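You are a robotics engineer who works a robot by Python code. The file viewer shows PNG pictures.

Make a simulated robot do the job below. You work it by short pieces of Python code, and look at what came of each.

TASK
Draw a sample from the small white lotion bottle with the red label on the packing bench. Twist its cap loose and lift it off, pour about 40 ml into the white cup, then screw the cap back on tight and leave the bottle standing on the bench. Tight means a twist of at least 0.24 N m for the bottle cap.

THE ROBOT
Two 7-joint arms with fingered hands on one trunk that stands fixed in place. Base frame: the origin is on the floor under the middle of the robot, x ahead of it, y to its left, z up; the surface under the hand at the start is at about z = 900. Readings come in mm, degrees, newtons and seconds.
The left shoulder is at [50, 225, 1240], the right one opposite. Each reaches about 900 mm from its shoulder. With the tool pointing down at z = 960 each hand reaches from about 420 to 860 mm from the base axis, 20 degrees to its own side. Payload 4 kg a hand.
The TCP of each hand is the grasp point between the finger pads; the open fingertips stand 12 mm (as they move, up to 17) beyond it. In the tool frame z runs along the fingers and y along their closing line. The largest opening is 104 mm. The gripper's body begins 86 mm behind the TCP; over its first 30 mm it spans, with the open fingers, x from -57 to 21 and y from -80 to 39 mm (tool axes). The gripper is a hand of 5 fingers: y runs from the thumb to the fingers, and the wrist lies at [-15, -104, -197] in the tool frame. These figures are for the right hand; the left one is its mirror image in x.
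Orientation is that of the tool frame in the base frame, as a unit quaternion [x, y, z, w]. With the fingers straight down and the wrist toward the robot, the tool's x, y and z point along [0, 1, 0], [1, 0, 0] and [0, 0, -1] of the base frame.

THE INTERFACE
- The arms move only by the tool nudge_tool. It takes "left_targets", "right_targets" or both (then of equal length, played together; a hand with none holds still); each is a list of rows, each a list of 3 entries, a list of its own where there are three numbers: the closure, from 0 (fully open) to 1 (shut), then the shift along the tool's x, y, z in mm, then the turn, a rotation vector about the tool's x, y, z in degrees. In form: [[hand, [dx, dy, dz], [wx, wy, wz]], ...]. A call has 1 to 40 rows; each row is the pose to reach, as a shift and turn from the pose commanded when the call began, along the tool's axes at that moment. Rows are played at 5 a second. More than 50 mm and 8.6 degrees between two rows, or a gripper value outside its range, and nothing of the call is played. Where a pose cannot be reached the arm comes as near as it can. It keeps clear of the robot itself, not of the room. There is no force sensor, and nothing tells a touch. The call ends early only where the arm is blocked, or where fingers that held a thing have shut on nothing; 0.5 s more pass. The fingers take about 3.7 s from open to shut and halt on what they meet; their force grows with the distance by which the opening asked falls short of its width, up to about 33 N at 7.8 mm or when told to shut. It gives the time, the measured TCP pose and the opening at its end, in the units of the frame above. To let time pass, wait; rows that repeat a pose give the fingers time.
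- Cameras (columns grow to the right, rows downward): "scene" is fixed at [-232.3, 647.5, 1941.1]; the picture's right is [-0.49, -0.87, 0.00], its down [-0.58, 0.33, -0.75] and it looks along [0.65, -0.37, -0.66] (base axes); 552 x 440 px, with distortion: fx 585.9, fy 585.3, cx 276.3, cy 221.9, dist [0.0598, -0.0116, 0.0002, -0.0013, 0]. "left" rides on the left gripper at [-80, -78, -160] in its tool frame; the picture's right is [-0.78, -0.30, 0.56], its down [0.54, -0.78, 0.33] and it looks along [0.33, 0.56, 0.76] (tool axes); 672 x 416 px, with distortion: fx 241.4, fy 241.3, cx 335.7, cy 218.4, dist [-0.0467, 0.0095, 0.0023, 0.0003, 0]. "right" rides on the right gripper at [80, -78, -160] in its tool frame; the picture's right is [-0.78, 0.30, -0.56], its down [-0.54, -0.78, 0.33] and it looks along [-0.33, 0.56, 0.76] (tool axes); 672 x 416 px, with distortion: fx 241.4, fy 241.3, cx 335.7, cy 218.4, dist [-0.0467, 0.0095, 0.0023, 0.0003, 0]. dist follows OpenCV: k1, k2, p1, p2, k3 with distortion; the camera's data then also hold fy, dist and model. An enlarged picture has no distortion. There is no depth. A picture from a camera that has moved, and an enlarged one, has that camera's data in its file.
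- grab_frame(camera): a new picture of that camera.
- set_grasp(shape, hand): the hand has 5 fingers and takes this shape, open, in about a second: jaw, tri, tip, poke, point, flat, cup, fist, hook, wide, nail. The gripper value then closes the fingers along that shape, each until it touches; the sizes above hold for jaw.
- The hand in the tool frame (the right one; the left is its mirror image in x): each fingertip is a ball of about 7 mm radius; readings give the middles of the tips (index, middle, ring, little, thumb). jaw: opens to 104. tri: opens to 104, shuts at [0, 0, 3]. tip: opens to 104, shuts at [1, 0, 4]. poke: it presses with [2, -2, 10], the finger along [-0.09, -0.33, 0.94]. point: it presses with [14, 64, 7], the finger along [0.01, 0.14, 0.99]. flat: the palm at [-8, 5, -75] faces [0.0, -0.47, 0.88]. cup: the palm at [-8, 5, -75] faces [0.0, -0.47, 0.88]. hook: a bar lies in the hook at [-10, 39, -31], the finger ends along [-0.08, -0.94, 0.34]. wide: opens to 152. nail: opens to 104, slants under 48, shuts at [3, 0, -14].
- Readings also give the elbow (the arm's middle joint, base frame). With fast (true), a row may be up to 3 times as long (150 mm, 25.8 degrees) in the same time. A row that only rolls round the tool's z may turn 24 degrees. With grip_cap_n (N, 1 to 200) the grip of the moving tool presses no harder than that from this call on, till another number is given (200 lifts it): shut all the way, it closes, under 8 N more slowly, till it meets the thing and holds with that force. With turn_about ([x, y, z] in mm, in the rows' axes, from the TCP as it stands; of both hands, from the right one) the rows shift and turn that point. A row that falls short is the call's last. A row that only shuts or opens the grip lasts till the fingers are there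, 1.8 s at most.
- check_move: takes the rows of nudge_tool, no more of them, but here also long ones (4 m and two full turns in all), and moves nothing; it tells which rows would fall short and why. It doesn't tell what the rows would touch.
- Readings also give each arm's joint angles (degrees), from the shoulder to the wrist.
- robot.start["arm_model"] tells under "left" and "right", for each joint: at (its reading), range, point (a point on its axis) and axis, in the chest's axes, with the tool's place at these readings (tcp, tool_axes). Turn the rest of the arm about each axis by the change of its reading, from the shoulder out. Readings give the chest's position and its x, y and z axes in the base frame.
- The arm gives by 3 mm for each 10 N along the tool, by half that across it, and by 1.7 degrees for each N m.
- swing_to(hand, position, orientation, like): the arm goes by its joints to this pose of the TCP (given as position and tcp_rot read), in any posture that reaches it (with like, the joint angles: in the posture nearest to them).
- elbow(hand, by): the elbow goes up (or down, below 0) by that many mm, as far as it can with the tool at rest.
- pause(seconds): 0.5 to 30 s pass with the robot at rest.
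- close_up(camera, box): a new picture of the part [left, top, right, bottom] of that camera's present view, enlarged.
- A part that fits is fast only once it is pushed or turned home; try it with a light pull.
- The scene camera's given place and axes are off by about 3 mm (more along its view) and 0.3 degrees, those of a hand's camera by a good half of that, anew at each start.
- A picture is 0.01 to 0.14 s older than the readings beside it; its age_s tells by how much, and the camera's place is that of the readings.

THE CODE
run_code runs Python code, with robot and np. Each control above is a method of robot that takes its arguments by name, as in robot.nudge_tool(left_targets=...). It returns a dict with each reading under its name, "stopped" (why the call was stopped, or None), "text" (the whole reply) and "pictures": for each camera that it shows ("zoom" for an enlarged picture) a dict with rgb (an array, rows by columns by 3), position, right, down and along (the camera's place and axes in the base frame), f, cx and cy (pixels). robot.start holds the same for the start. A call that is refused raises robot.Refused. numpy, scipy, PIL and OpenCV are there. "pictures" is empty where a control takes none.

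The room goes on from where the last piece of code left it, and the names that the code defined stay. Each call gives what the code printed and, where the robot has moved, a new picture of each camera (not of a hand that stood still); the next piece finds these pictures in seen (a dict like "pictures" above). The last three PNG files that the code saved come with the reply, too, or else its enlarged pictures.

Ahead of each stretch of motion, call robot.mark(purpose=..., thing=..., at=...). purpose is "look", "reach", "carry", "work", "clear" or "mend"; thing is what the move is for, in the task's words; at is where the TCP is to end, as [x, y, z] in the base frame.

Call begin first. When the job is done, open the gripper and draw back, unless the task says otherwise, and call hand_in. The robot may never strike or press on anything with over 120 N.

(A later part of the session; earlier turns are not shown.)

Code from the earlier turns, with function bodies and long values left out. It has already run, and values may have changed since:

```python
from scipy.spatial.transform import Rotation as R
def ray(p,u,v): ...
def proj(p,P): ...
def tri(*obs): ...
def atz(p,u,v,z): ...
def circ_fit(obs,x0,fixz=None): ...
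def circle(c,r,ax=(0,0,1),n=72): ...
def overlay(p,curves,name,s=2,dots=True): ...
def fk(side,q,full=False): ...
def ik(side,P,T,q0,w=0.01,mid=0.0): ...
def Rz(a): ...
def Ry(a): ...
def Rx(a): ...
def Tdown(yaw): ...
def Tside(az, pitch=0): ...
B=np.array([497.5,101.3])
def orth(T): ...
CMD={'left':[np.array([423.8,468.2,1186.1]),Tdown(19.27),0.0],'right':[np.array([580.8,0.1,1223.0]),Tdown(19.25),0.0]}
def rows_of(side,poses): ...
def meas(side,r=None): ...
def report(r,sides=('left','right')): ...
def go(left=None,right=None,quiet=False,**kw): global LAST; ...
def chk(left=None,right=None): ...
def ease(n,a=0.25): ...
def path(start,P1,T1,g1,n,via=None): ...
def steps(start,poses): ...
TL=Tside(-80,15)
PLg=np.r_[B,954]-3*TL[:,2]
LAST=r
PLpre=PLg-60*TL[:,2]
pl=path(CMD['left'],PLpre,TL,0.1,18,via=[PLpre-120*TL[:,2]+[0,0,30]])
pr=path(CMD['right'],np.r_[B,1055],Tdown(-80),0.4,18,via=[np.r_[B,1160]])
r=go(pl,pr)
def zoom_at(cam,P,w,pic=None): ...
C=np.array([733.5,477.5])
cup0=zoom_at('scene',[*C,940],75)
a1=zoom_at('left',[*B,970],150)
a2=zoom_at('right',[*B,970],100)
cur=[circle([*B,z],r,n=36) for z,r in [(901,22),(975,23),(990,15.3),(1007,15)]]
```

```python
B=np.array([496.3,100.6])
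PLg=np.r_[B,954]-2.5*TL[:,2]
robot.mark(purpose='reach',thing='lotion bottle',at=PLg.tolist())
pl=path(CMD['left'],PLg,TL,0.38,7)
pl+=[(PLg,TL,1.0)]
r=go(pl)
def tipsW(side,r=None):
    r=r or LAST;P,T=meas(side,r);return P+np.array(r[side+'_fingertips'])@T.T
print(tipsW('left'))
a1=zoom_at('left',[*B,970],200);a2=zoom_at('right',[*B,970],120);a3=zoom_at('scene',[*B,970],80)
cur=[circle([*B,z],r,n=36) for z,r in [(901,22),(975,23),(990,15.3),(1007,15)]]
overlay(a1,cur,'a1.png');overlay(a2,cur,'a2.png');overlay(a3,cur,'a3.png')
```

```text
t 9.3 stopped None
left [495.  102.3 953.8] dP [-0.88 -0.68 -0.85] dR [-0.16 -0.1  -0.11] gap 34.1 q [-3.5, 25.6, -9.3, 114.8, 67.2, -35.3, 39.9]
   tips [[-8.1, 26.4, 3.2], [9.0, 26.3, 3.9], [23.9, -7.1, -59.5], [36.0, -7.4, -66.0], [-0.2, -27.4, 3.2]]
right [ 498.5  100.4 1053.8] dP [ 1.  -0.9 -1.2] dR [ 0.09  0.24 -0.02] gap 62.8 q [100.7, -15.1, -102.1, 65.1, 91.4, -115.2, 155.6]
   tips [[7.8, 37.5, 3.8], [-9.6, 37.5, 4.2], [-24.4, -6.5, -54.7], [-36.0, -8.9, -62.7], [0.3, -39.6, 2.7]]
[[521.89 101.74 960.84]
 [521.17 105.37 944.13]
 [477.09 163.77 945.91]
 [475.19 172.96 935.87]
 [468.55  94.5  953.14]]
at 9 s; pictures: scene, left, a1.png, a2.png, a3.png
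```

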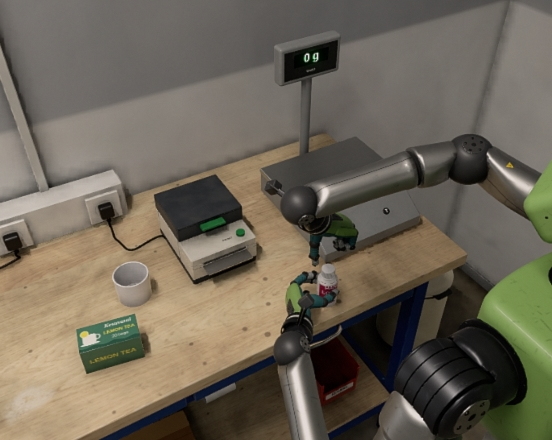

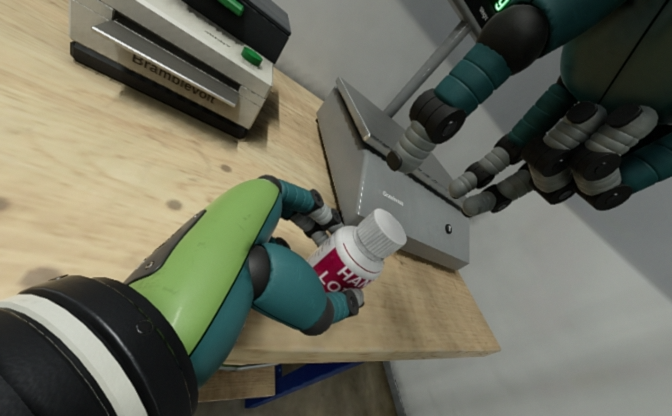

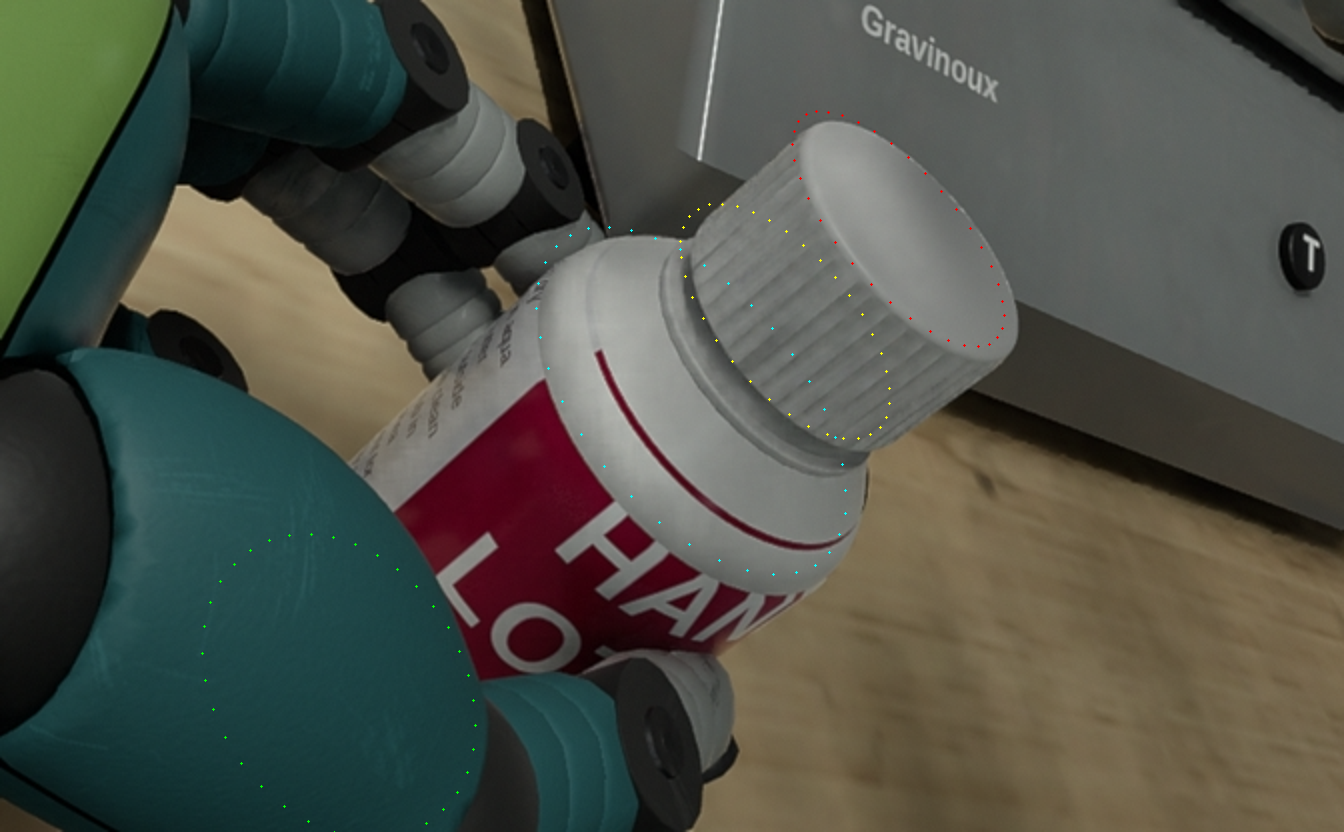

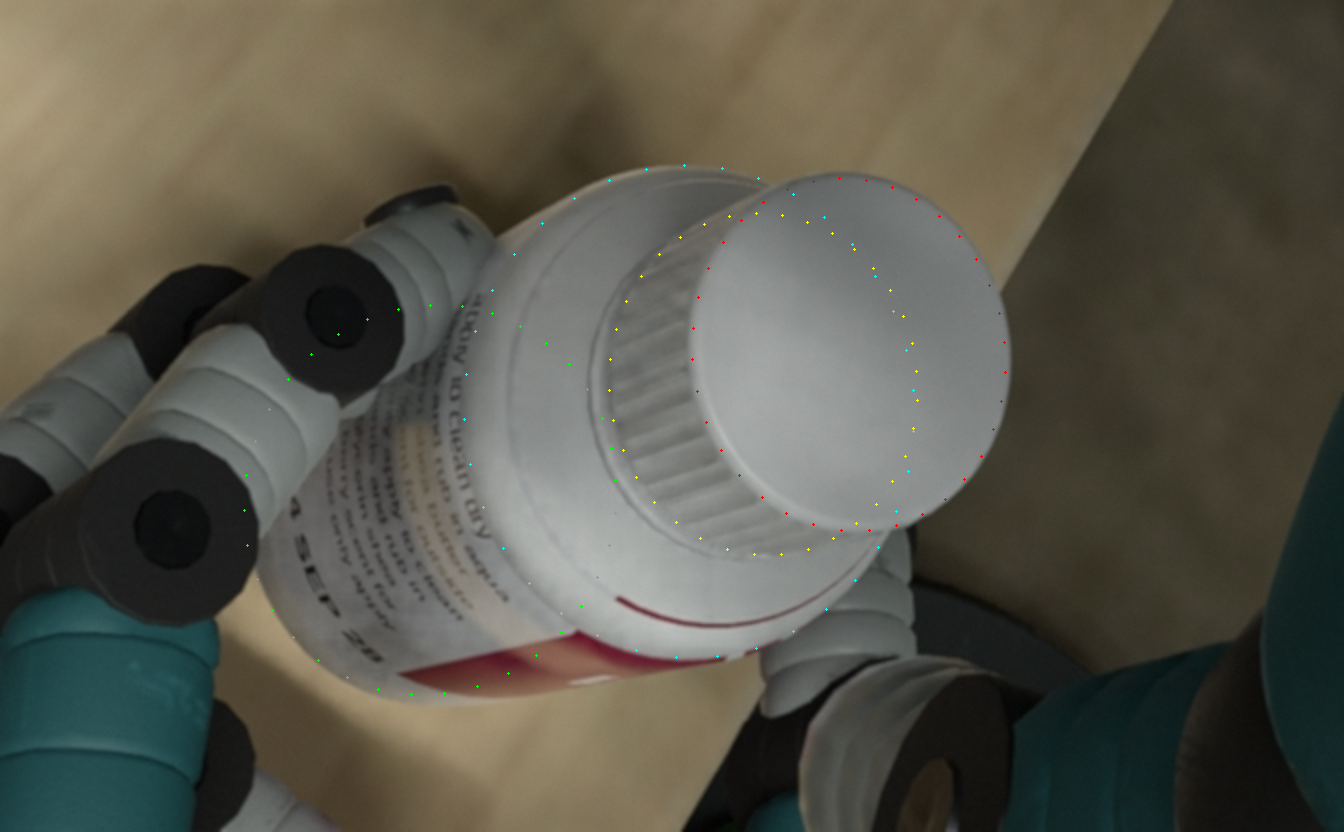

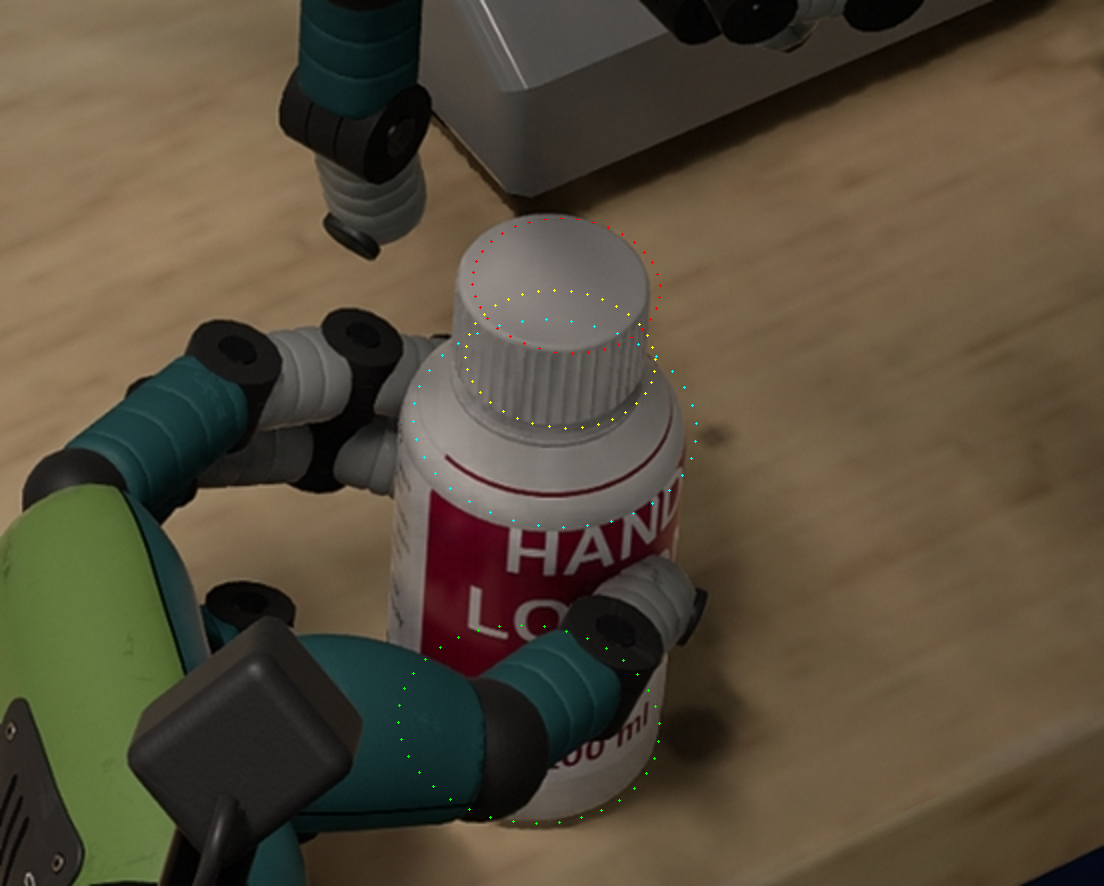

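```python
refL=a1
B=np.array([495.8,100.5])
robot.mark(purpose='reach',thing='bottle cap',at=[*B,1002.5])
Pc=np.r_[B+[-0.4,0.4],1002.5]
pr=path(CMD['right'],Pc,Tdown(-80),0.53,7)+[(Pc,Tdown(-80),1.0)]
r=go(right=pr)
print(tipsW('right'))
def look3(z=985,cur=None):
    global a1,a2,a3
    a1=zoom_at('left',[*B,z],200);a2=zoom_at('right',[*B,z],140);a3=zoom_at('scene',[*B,z],80)
    cur=cur or [circle([*B,z],r,n=36) for z,r in [(901,22),(975,23),(990,15.3),(1007,15)]]
    overlay(a1,cur,'a1.png');overlay(a2,cur,'a2.png');overlay(a3,cur,'a3.png')
look3()
chk(right=[(Pc,Tdown(y),1.0) for y in np.arange(-65,216,15)])
```

```text
t 12.9 stopped None
left [496.5 104.8 954.2] dP [ 0.62  1.82 -0.45] dR [-0.07  0.09  0.26] gap 33.7 q [-3.5, 25.6, -9.2, 114.8, 66.9, -35.3, 40.2]
   tips [[-8.1, 26.4, 3.2], [9.0, 26.3, 3.9], [25.3, -4.5, -65.7], [36.2, -5.9, -71.2], [-0.2, -27.4, 3.2]]
right [ 494.7  101.1 1001.4] dP [-0.7  0.2 -1.1] dR [-0.04  0.46 -0.02] gap 18.2 q [92.7, -15.0, -101.3, 65.1, 84.3, -114.8, 157.3]
   tips [[8.3, 16.9, 4.0], [-4.6, 17.9, 3.8], [-25.1, -7.0, -60.9], [-35.9, -7.6, -67.6], [1.2, -18.8, 3.5]]
[[ 505.77   85.89  997.32]
 [ 493.24   82.67  997.62]
 [ 469.25  103.68 1062.5 ]
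 [ 458.57  102.41 1069.29]
 [ 492.59  119.82  997.9 ]]
right hand would fall short: row 13, 14, 15, 16, 17, 18, 19 (row 13: the arm would meet the robot's body; short by 0.0 mm and 138.0 degrees; another posture of the arm reaches the last pose)
right fingertips at the last pose, as now bent (base frame): [[484.0, 86.0, 998.0], [477.0, 98.0, 998.0], [491.0, 127.0, 1063.0], [487.0, 137.0, 1069.0], [513.0, 108.0, 999.0]]
at 13 s; pictures: scene, right, a1.png, a2.png, a3.png
```

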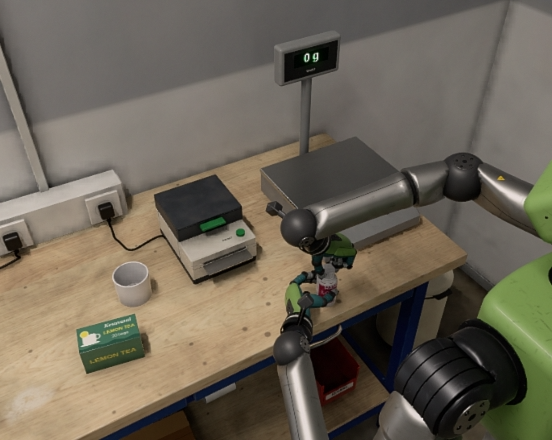

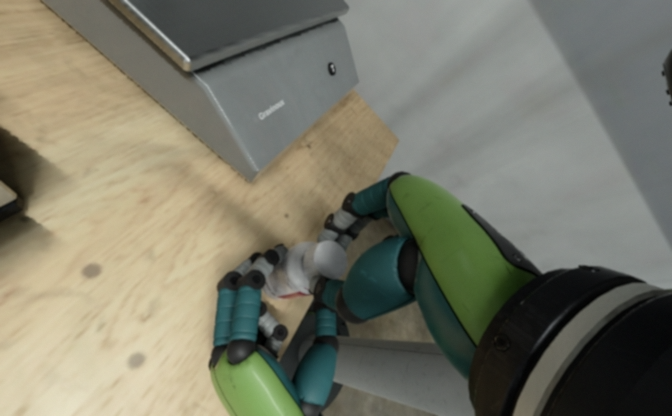

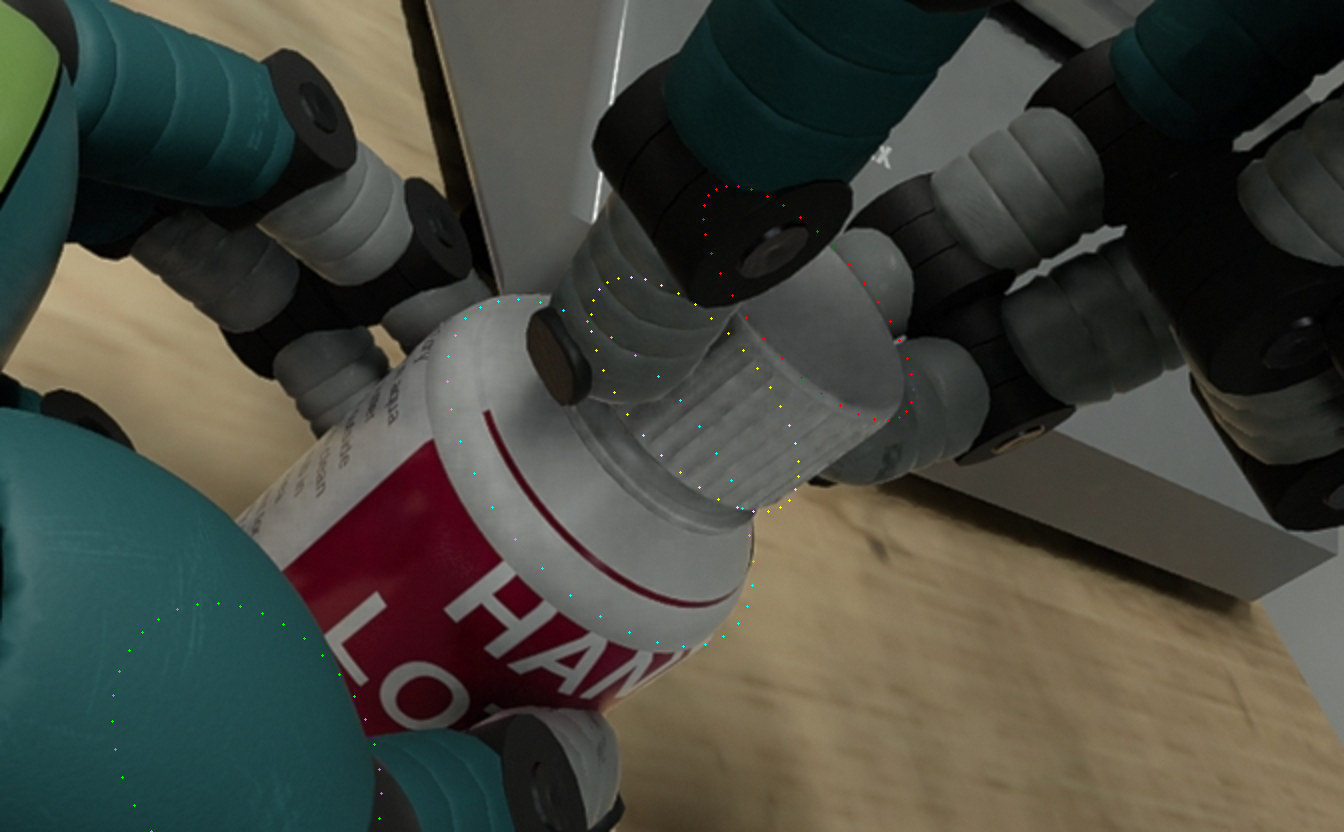

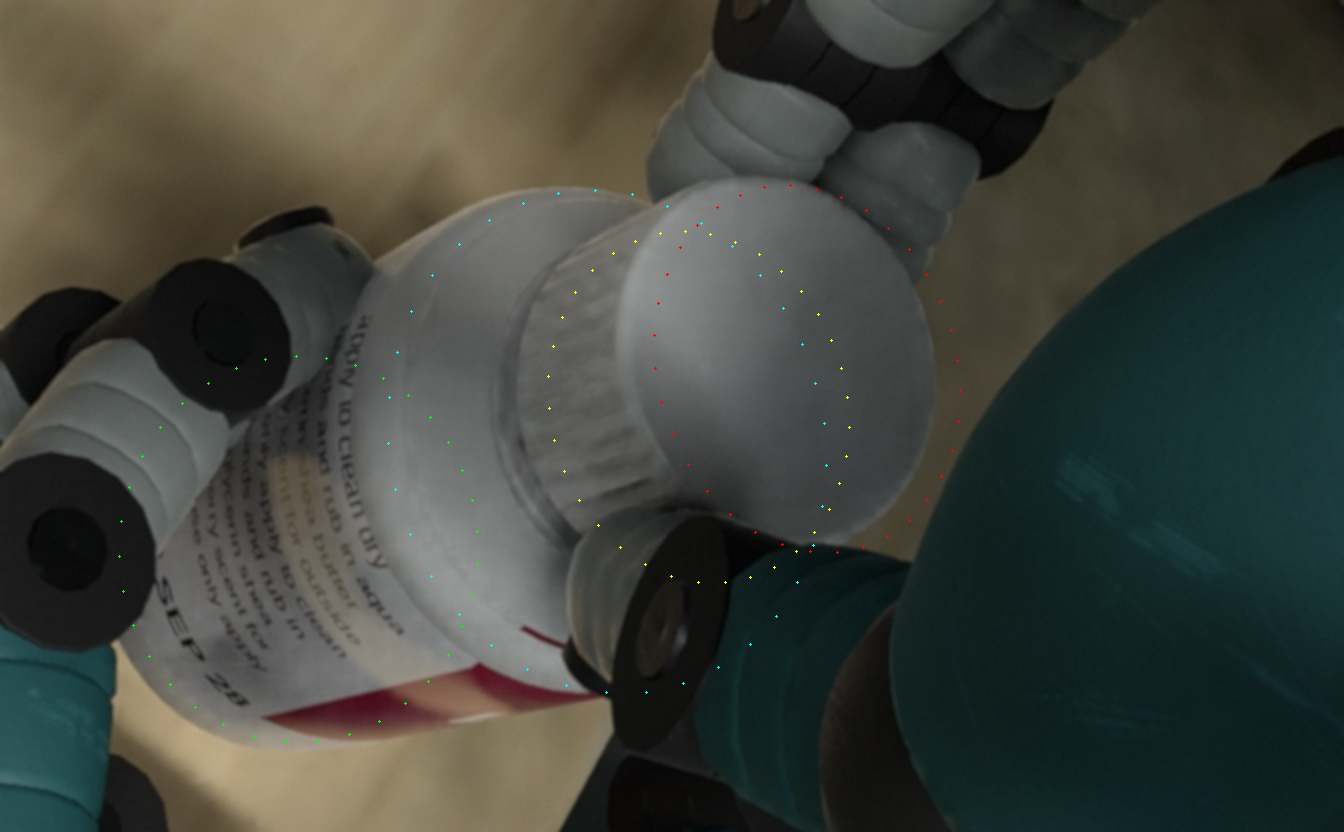

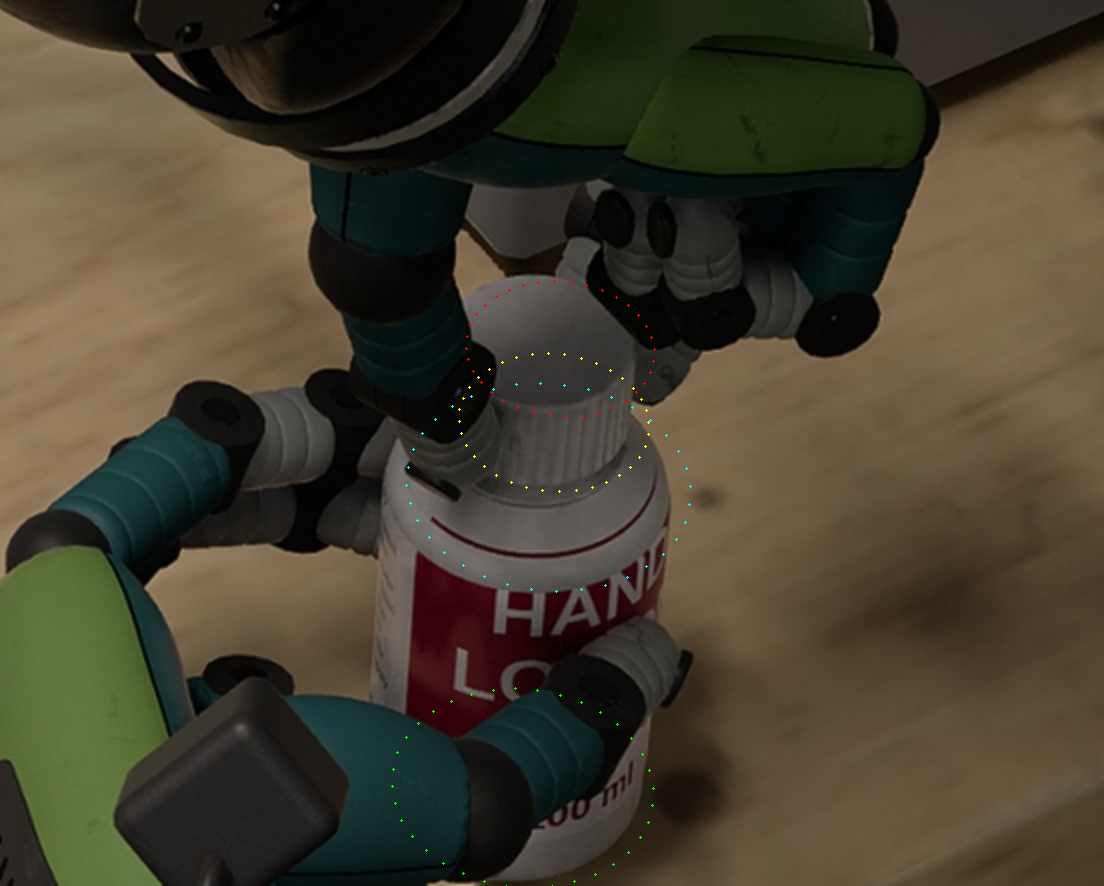

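```python
robot.mark(purpose='work',thing='bottle cap (twist loose)',at=[*B,1004])
def twist(P1,y0,y1,n,g=1.0,a=0.25):
    P0=CMD['right'][0]
    return [(P0+(np.array(P1)-P0)*s,Tdown(y0+(y1-y0)*s),g) for s in ease(n,a)]
Pc=np.array([495.2,100.0,1002.9])
r=go(right=twist(Pc,-80,-35,8))
look3()
```

```text
t 15.1 stopped None
left [496.5 105.2 954.1] dP [ 0.62  2.22 -0.55] dR [-0.06  0.03  0.71] gap 33.0 q [-3.8, 25.2, -9.0, 115.1, 66.0, -35.2, 40.8]
   tips [[-8.1, 26.4, 3.2], [8.5, 25.9, 2.5], [26.0, -4.0, -65.4], [36.2, -5.9, -71.2], [-1.7, -27.3, 2.9]]
right [ 494.6   98.8 1002.1] dP [-0.6 -1.2 -0.8] dR [-0.05 -0.15 -0.64] gap 16.6 q [90.7, -4.2, -97.5, 88.7, 61.6, -105.6, 126.4]
   tips [[8.6, 19.0, 5.0], [-13.0, 12.3, 3.5], [-24.7, -3.7, -66.2], [-36.5, -6.2, -70.7], [12.2, -15.1, 1.2]]
at 15 s; pictures: scene, right, a1.png, a2.png, a3.png
```

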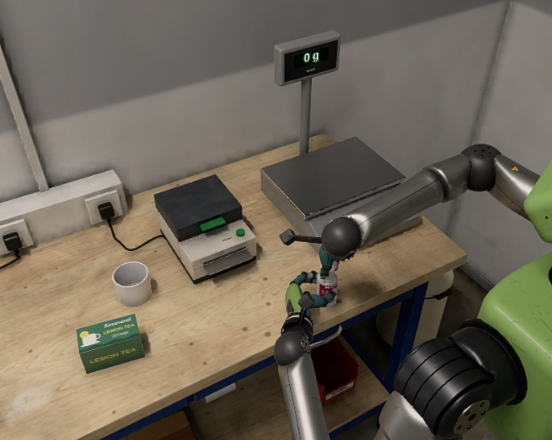

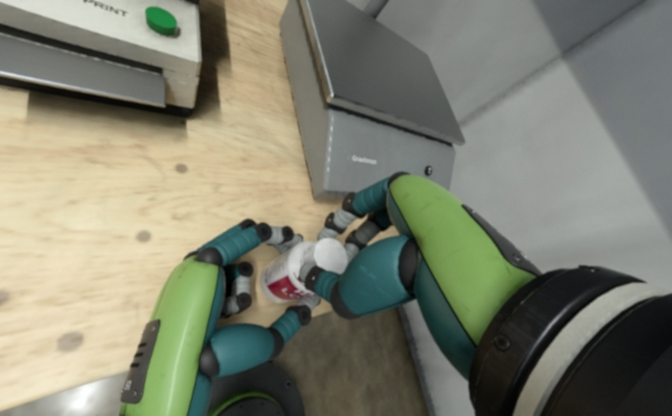

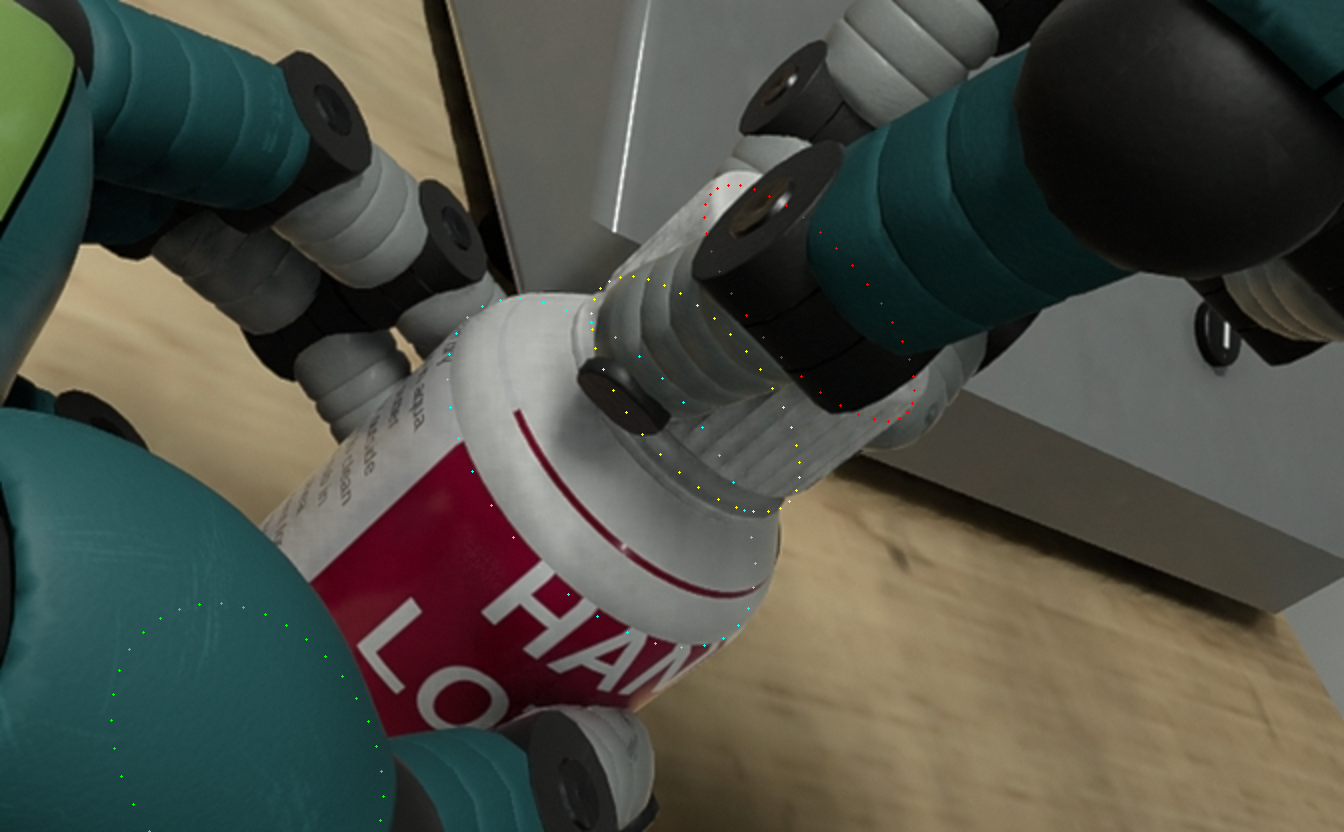

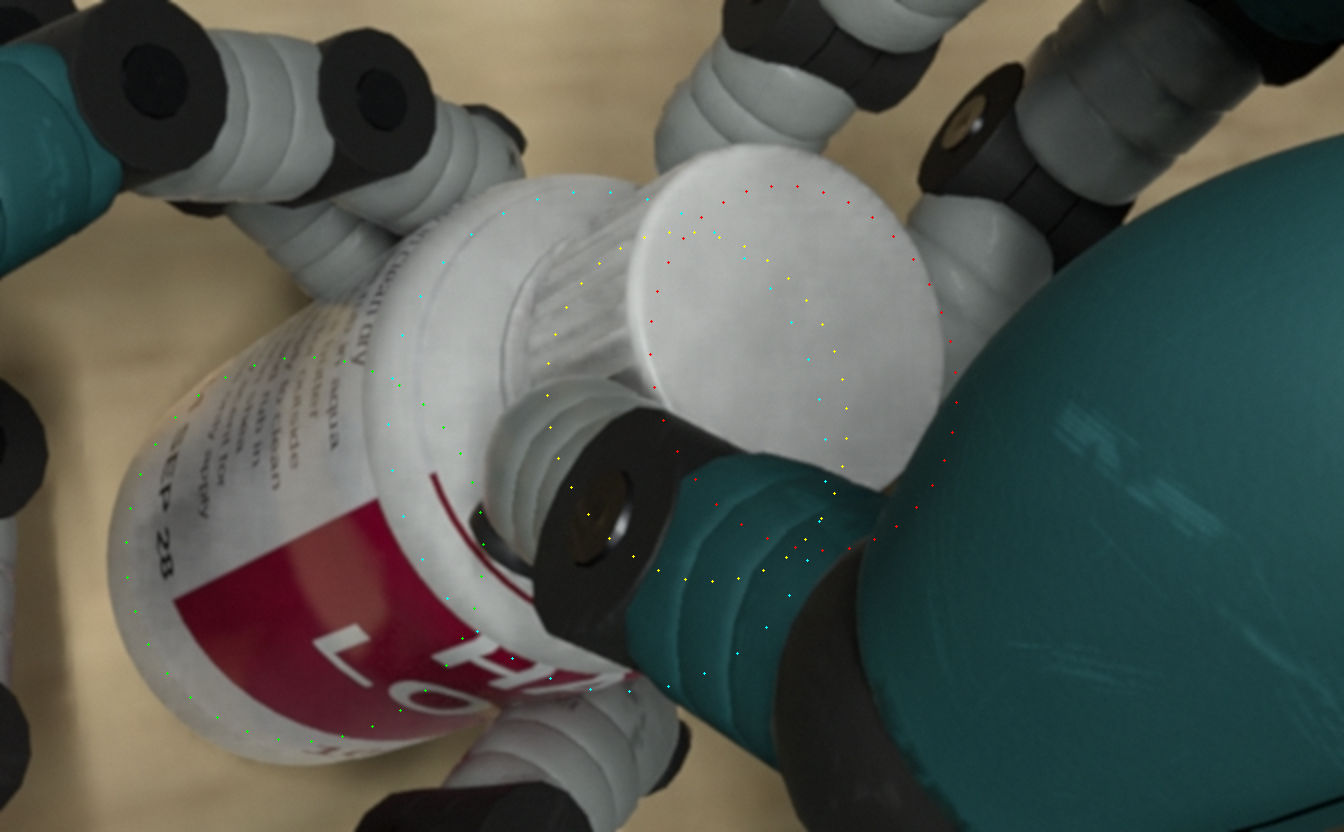

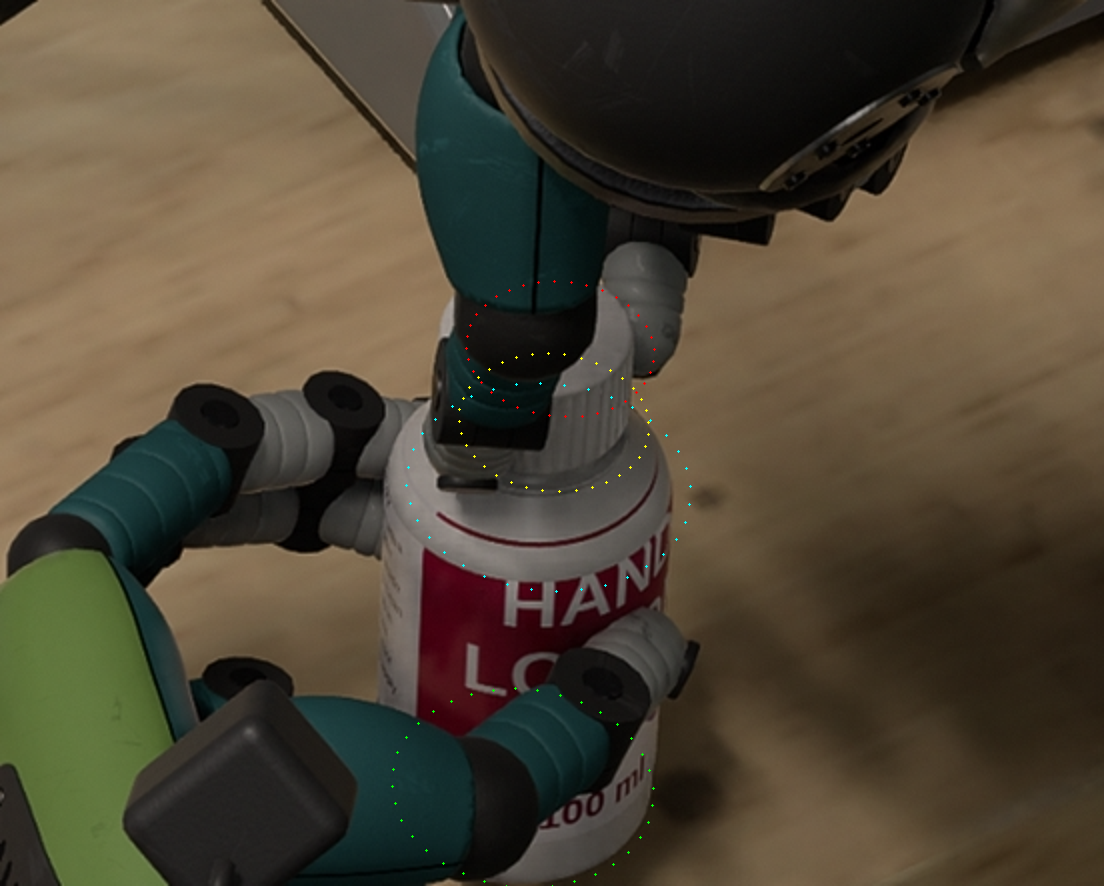

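```python
r=go(right=twist(Pc,-35,-5,6))
look3()
```

```text
t 16.8 stopped None
left [495.4  99.7 955.4] dP [-0.48 -3.28  0.75] dR [-0.04  0.33 -0.24] gap 32.5 q [-3.4, 25.4, -9.4, 115.1, 66.3, -35.9, 40.8]
   tips [[-9.6, 25.9, 4.1], [7.8, 24.2, 3.8], [26.0, -4.0, -65.4], [36.2, -5.9, -71.2], [-1.4, -27.1, 2.8]]
right [ 493.5  102.4 1001.9] dP [-1.7  2.4 -1. ] dR [ 0.3  -0.5   0.38] gap 15.7 q [90.4, 4.7, -97.2, 100.3, 52.3, -90.2, 102.6]
   tips [[7.7, 7.6, 0.4], [-9.5, 20.9, 4.4], [-24.7, -3.7, -66.2], [-36.5, -6.2, -70.7], [-15.6, -15.4, 0.1]]
at 17 s; pictures: scene, right, left, a1.png, a2.png, a3.png
```

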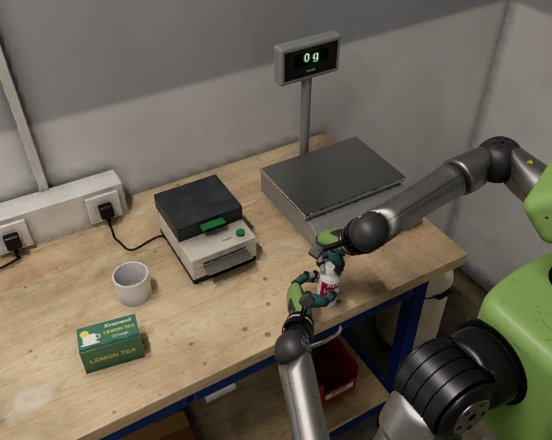

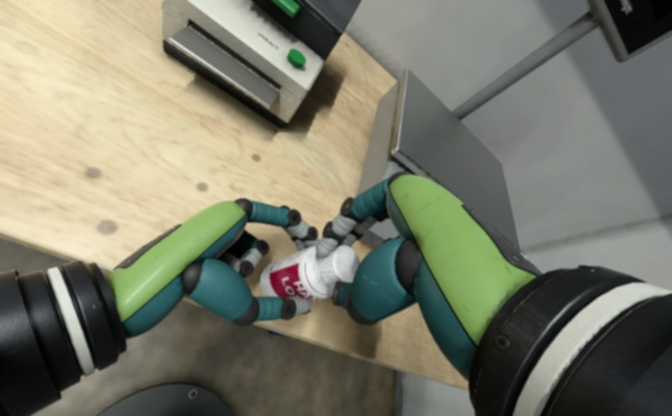

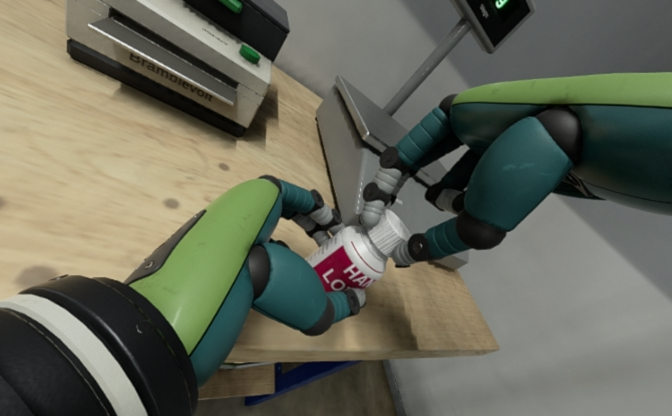

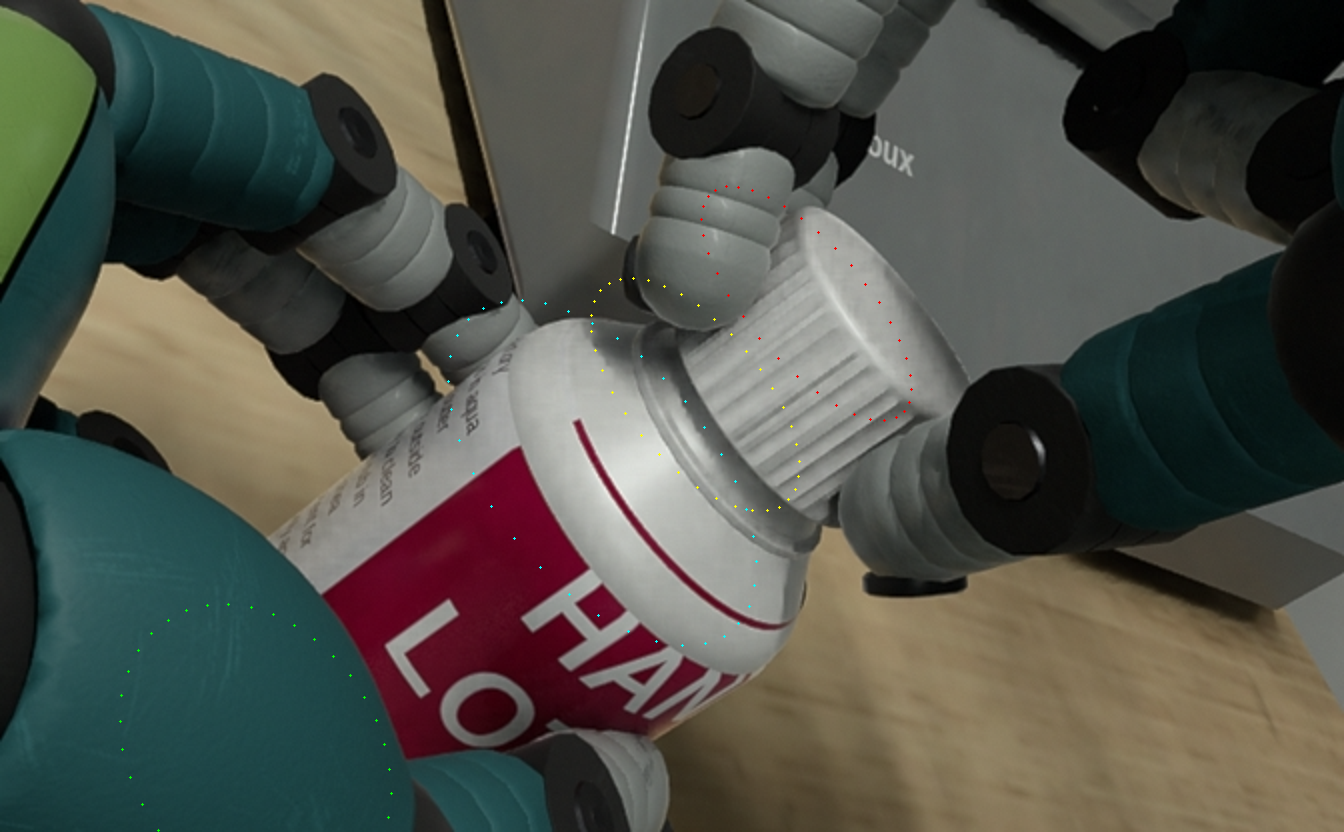

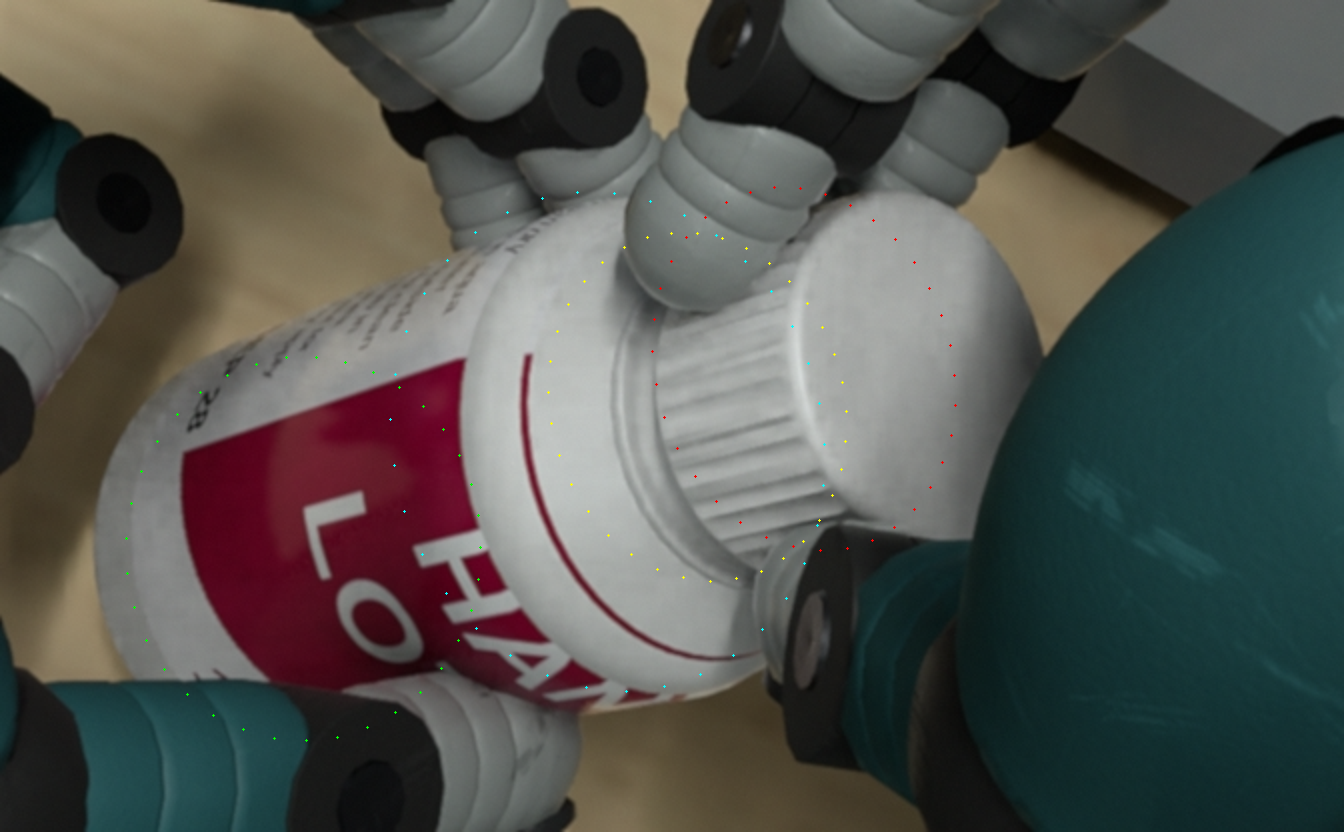

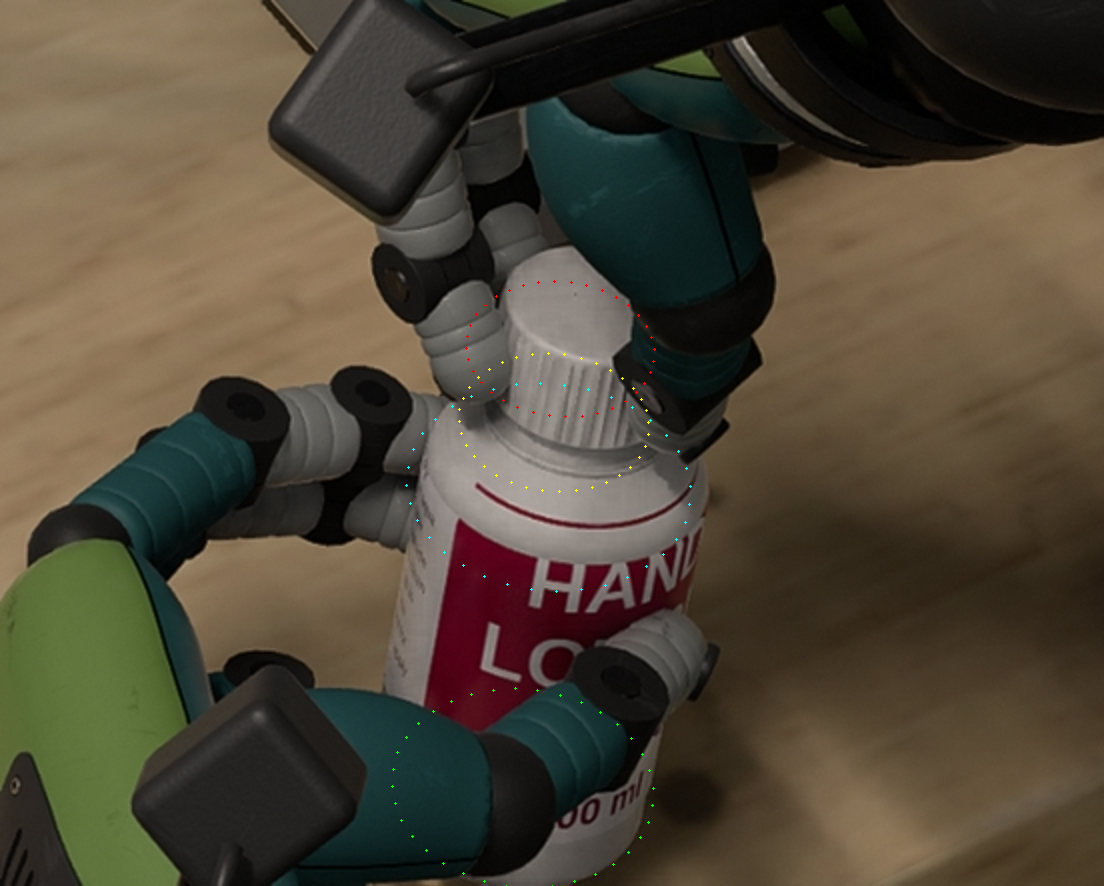

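```python
robot.mark(purpose='mend',thing='lotion bottle (tilted in the grip; let it stand upright again)',at=PLg.tolist())
pr=[(Pc,Tdown(-5),0.40)]+twist(Pc,-5,-80,7,g=0.40)
pl=[(PLg,TL,1.0)]+[(PLg,TL,g) for g in (0.7,0.63,0.57,0.52,0.48,0.45,0.45)]
r=go(pl,pr)
look3(970)
```

```text
t 20.1 stopped None
left [495.6 102.1 953.9] dP [-0.28 -0.88 -0.75] dR [-0.18  0.1   0.14] gap 56.9 q [-3.4, 25.6, -9.4, 114.7, 67.1, -35.3, 39.9]
   tips [[-8.3, 35.9, 4.1], [7.5, 36.4, 4.6], [25.3, -6.1, -57.3], [35.9, -8.5, -62.3], [-0.4, -36.7, 2.2]]
right [ 494.4  100.2 1002.5] dP [-0.8  0.2 -0.4] dR [ 0.22  0.13 -0.13] gap 62.5 q [92.5, -14.7, -100.7, 65.5, 83.7, -115.1, 157.6]
   tips [[8.4, 38.1, 3.4], [-8.6, 38.3, 4.2], [-25.7, -7.3, -56.4], [-35.8, -8.6, -62.4], [-1.0, -39.3, 3.1]]
at 20 s; pictures: scene, right, left, a1.png, a2.png, a3.png
```

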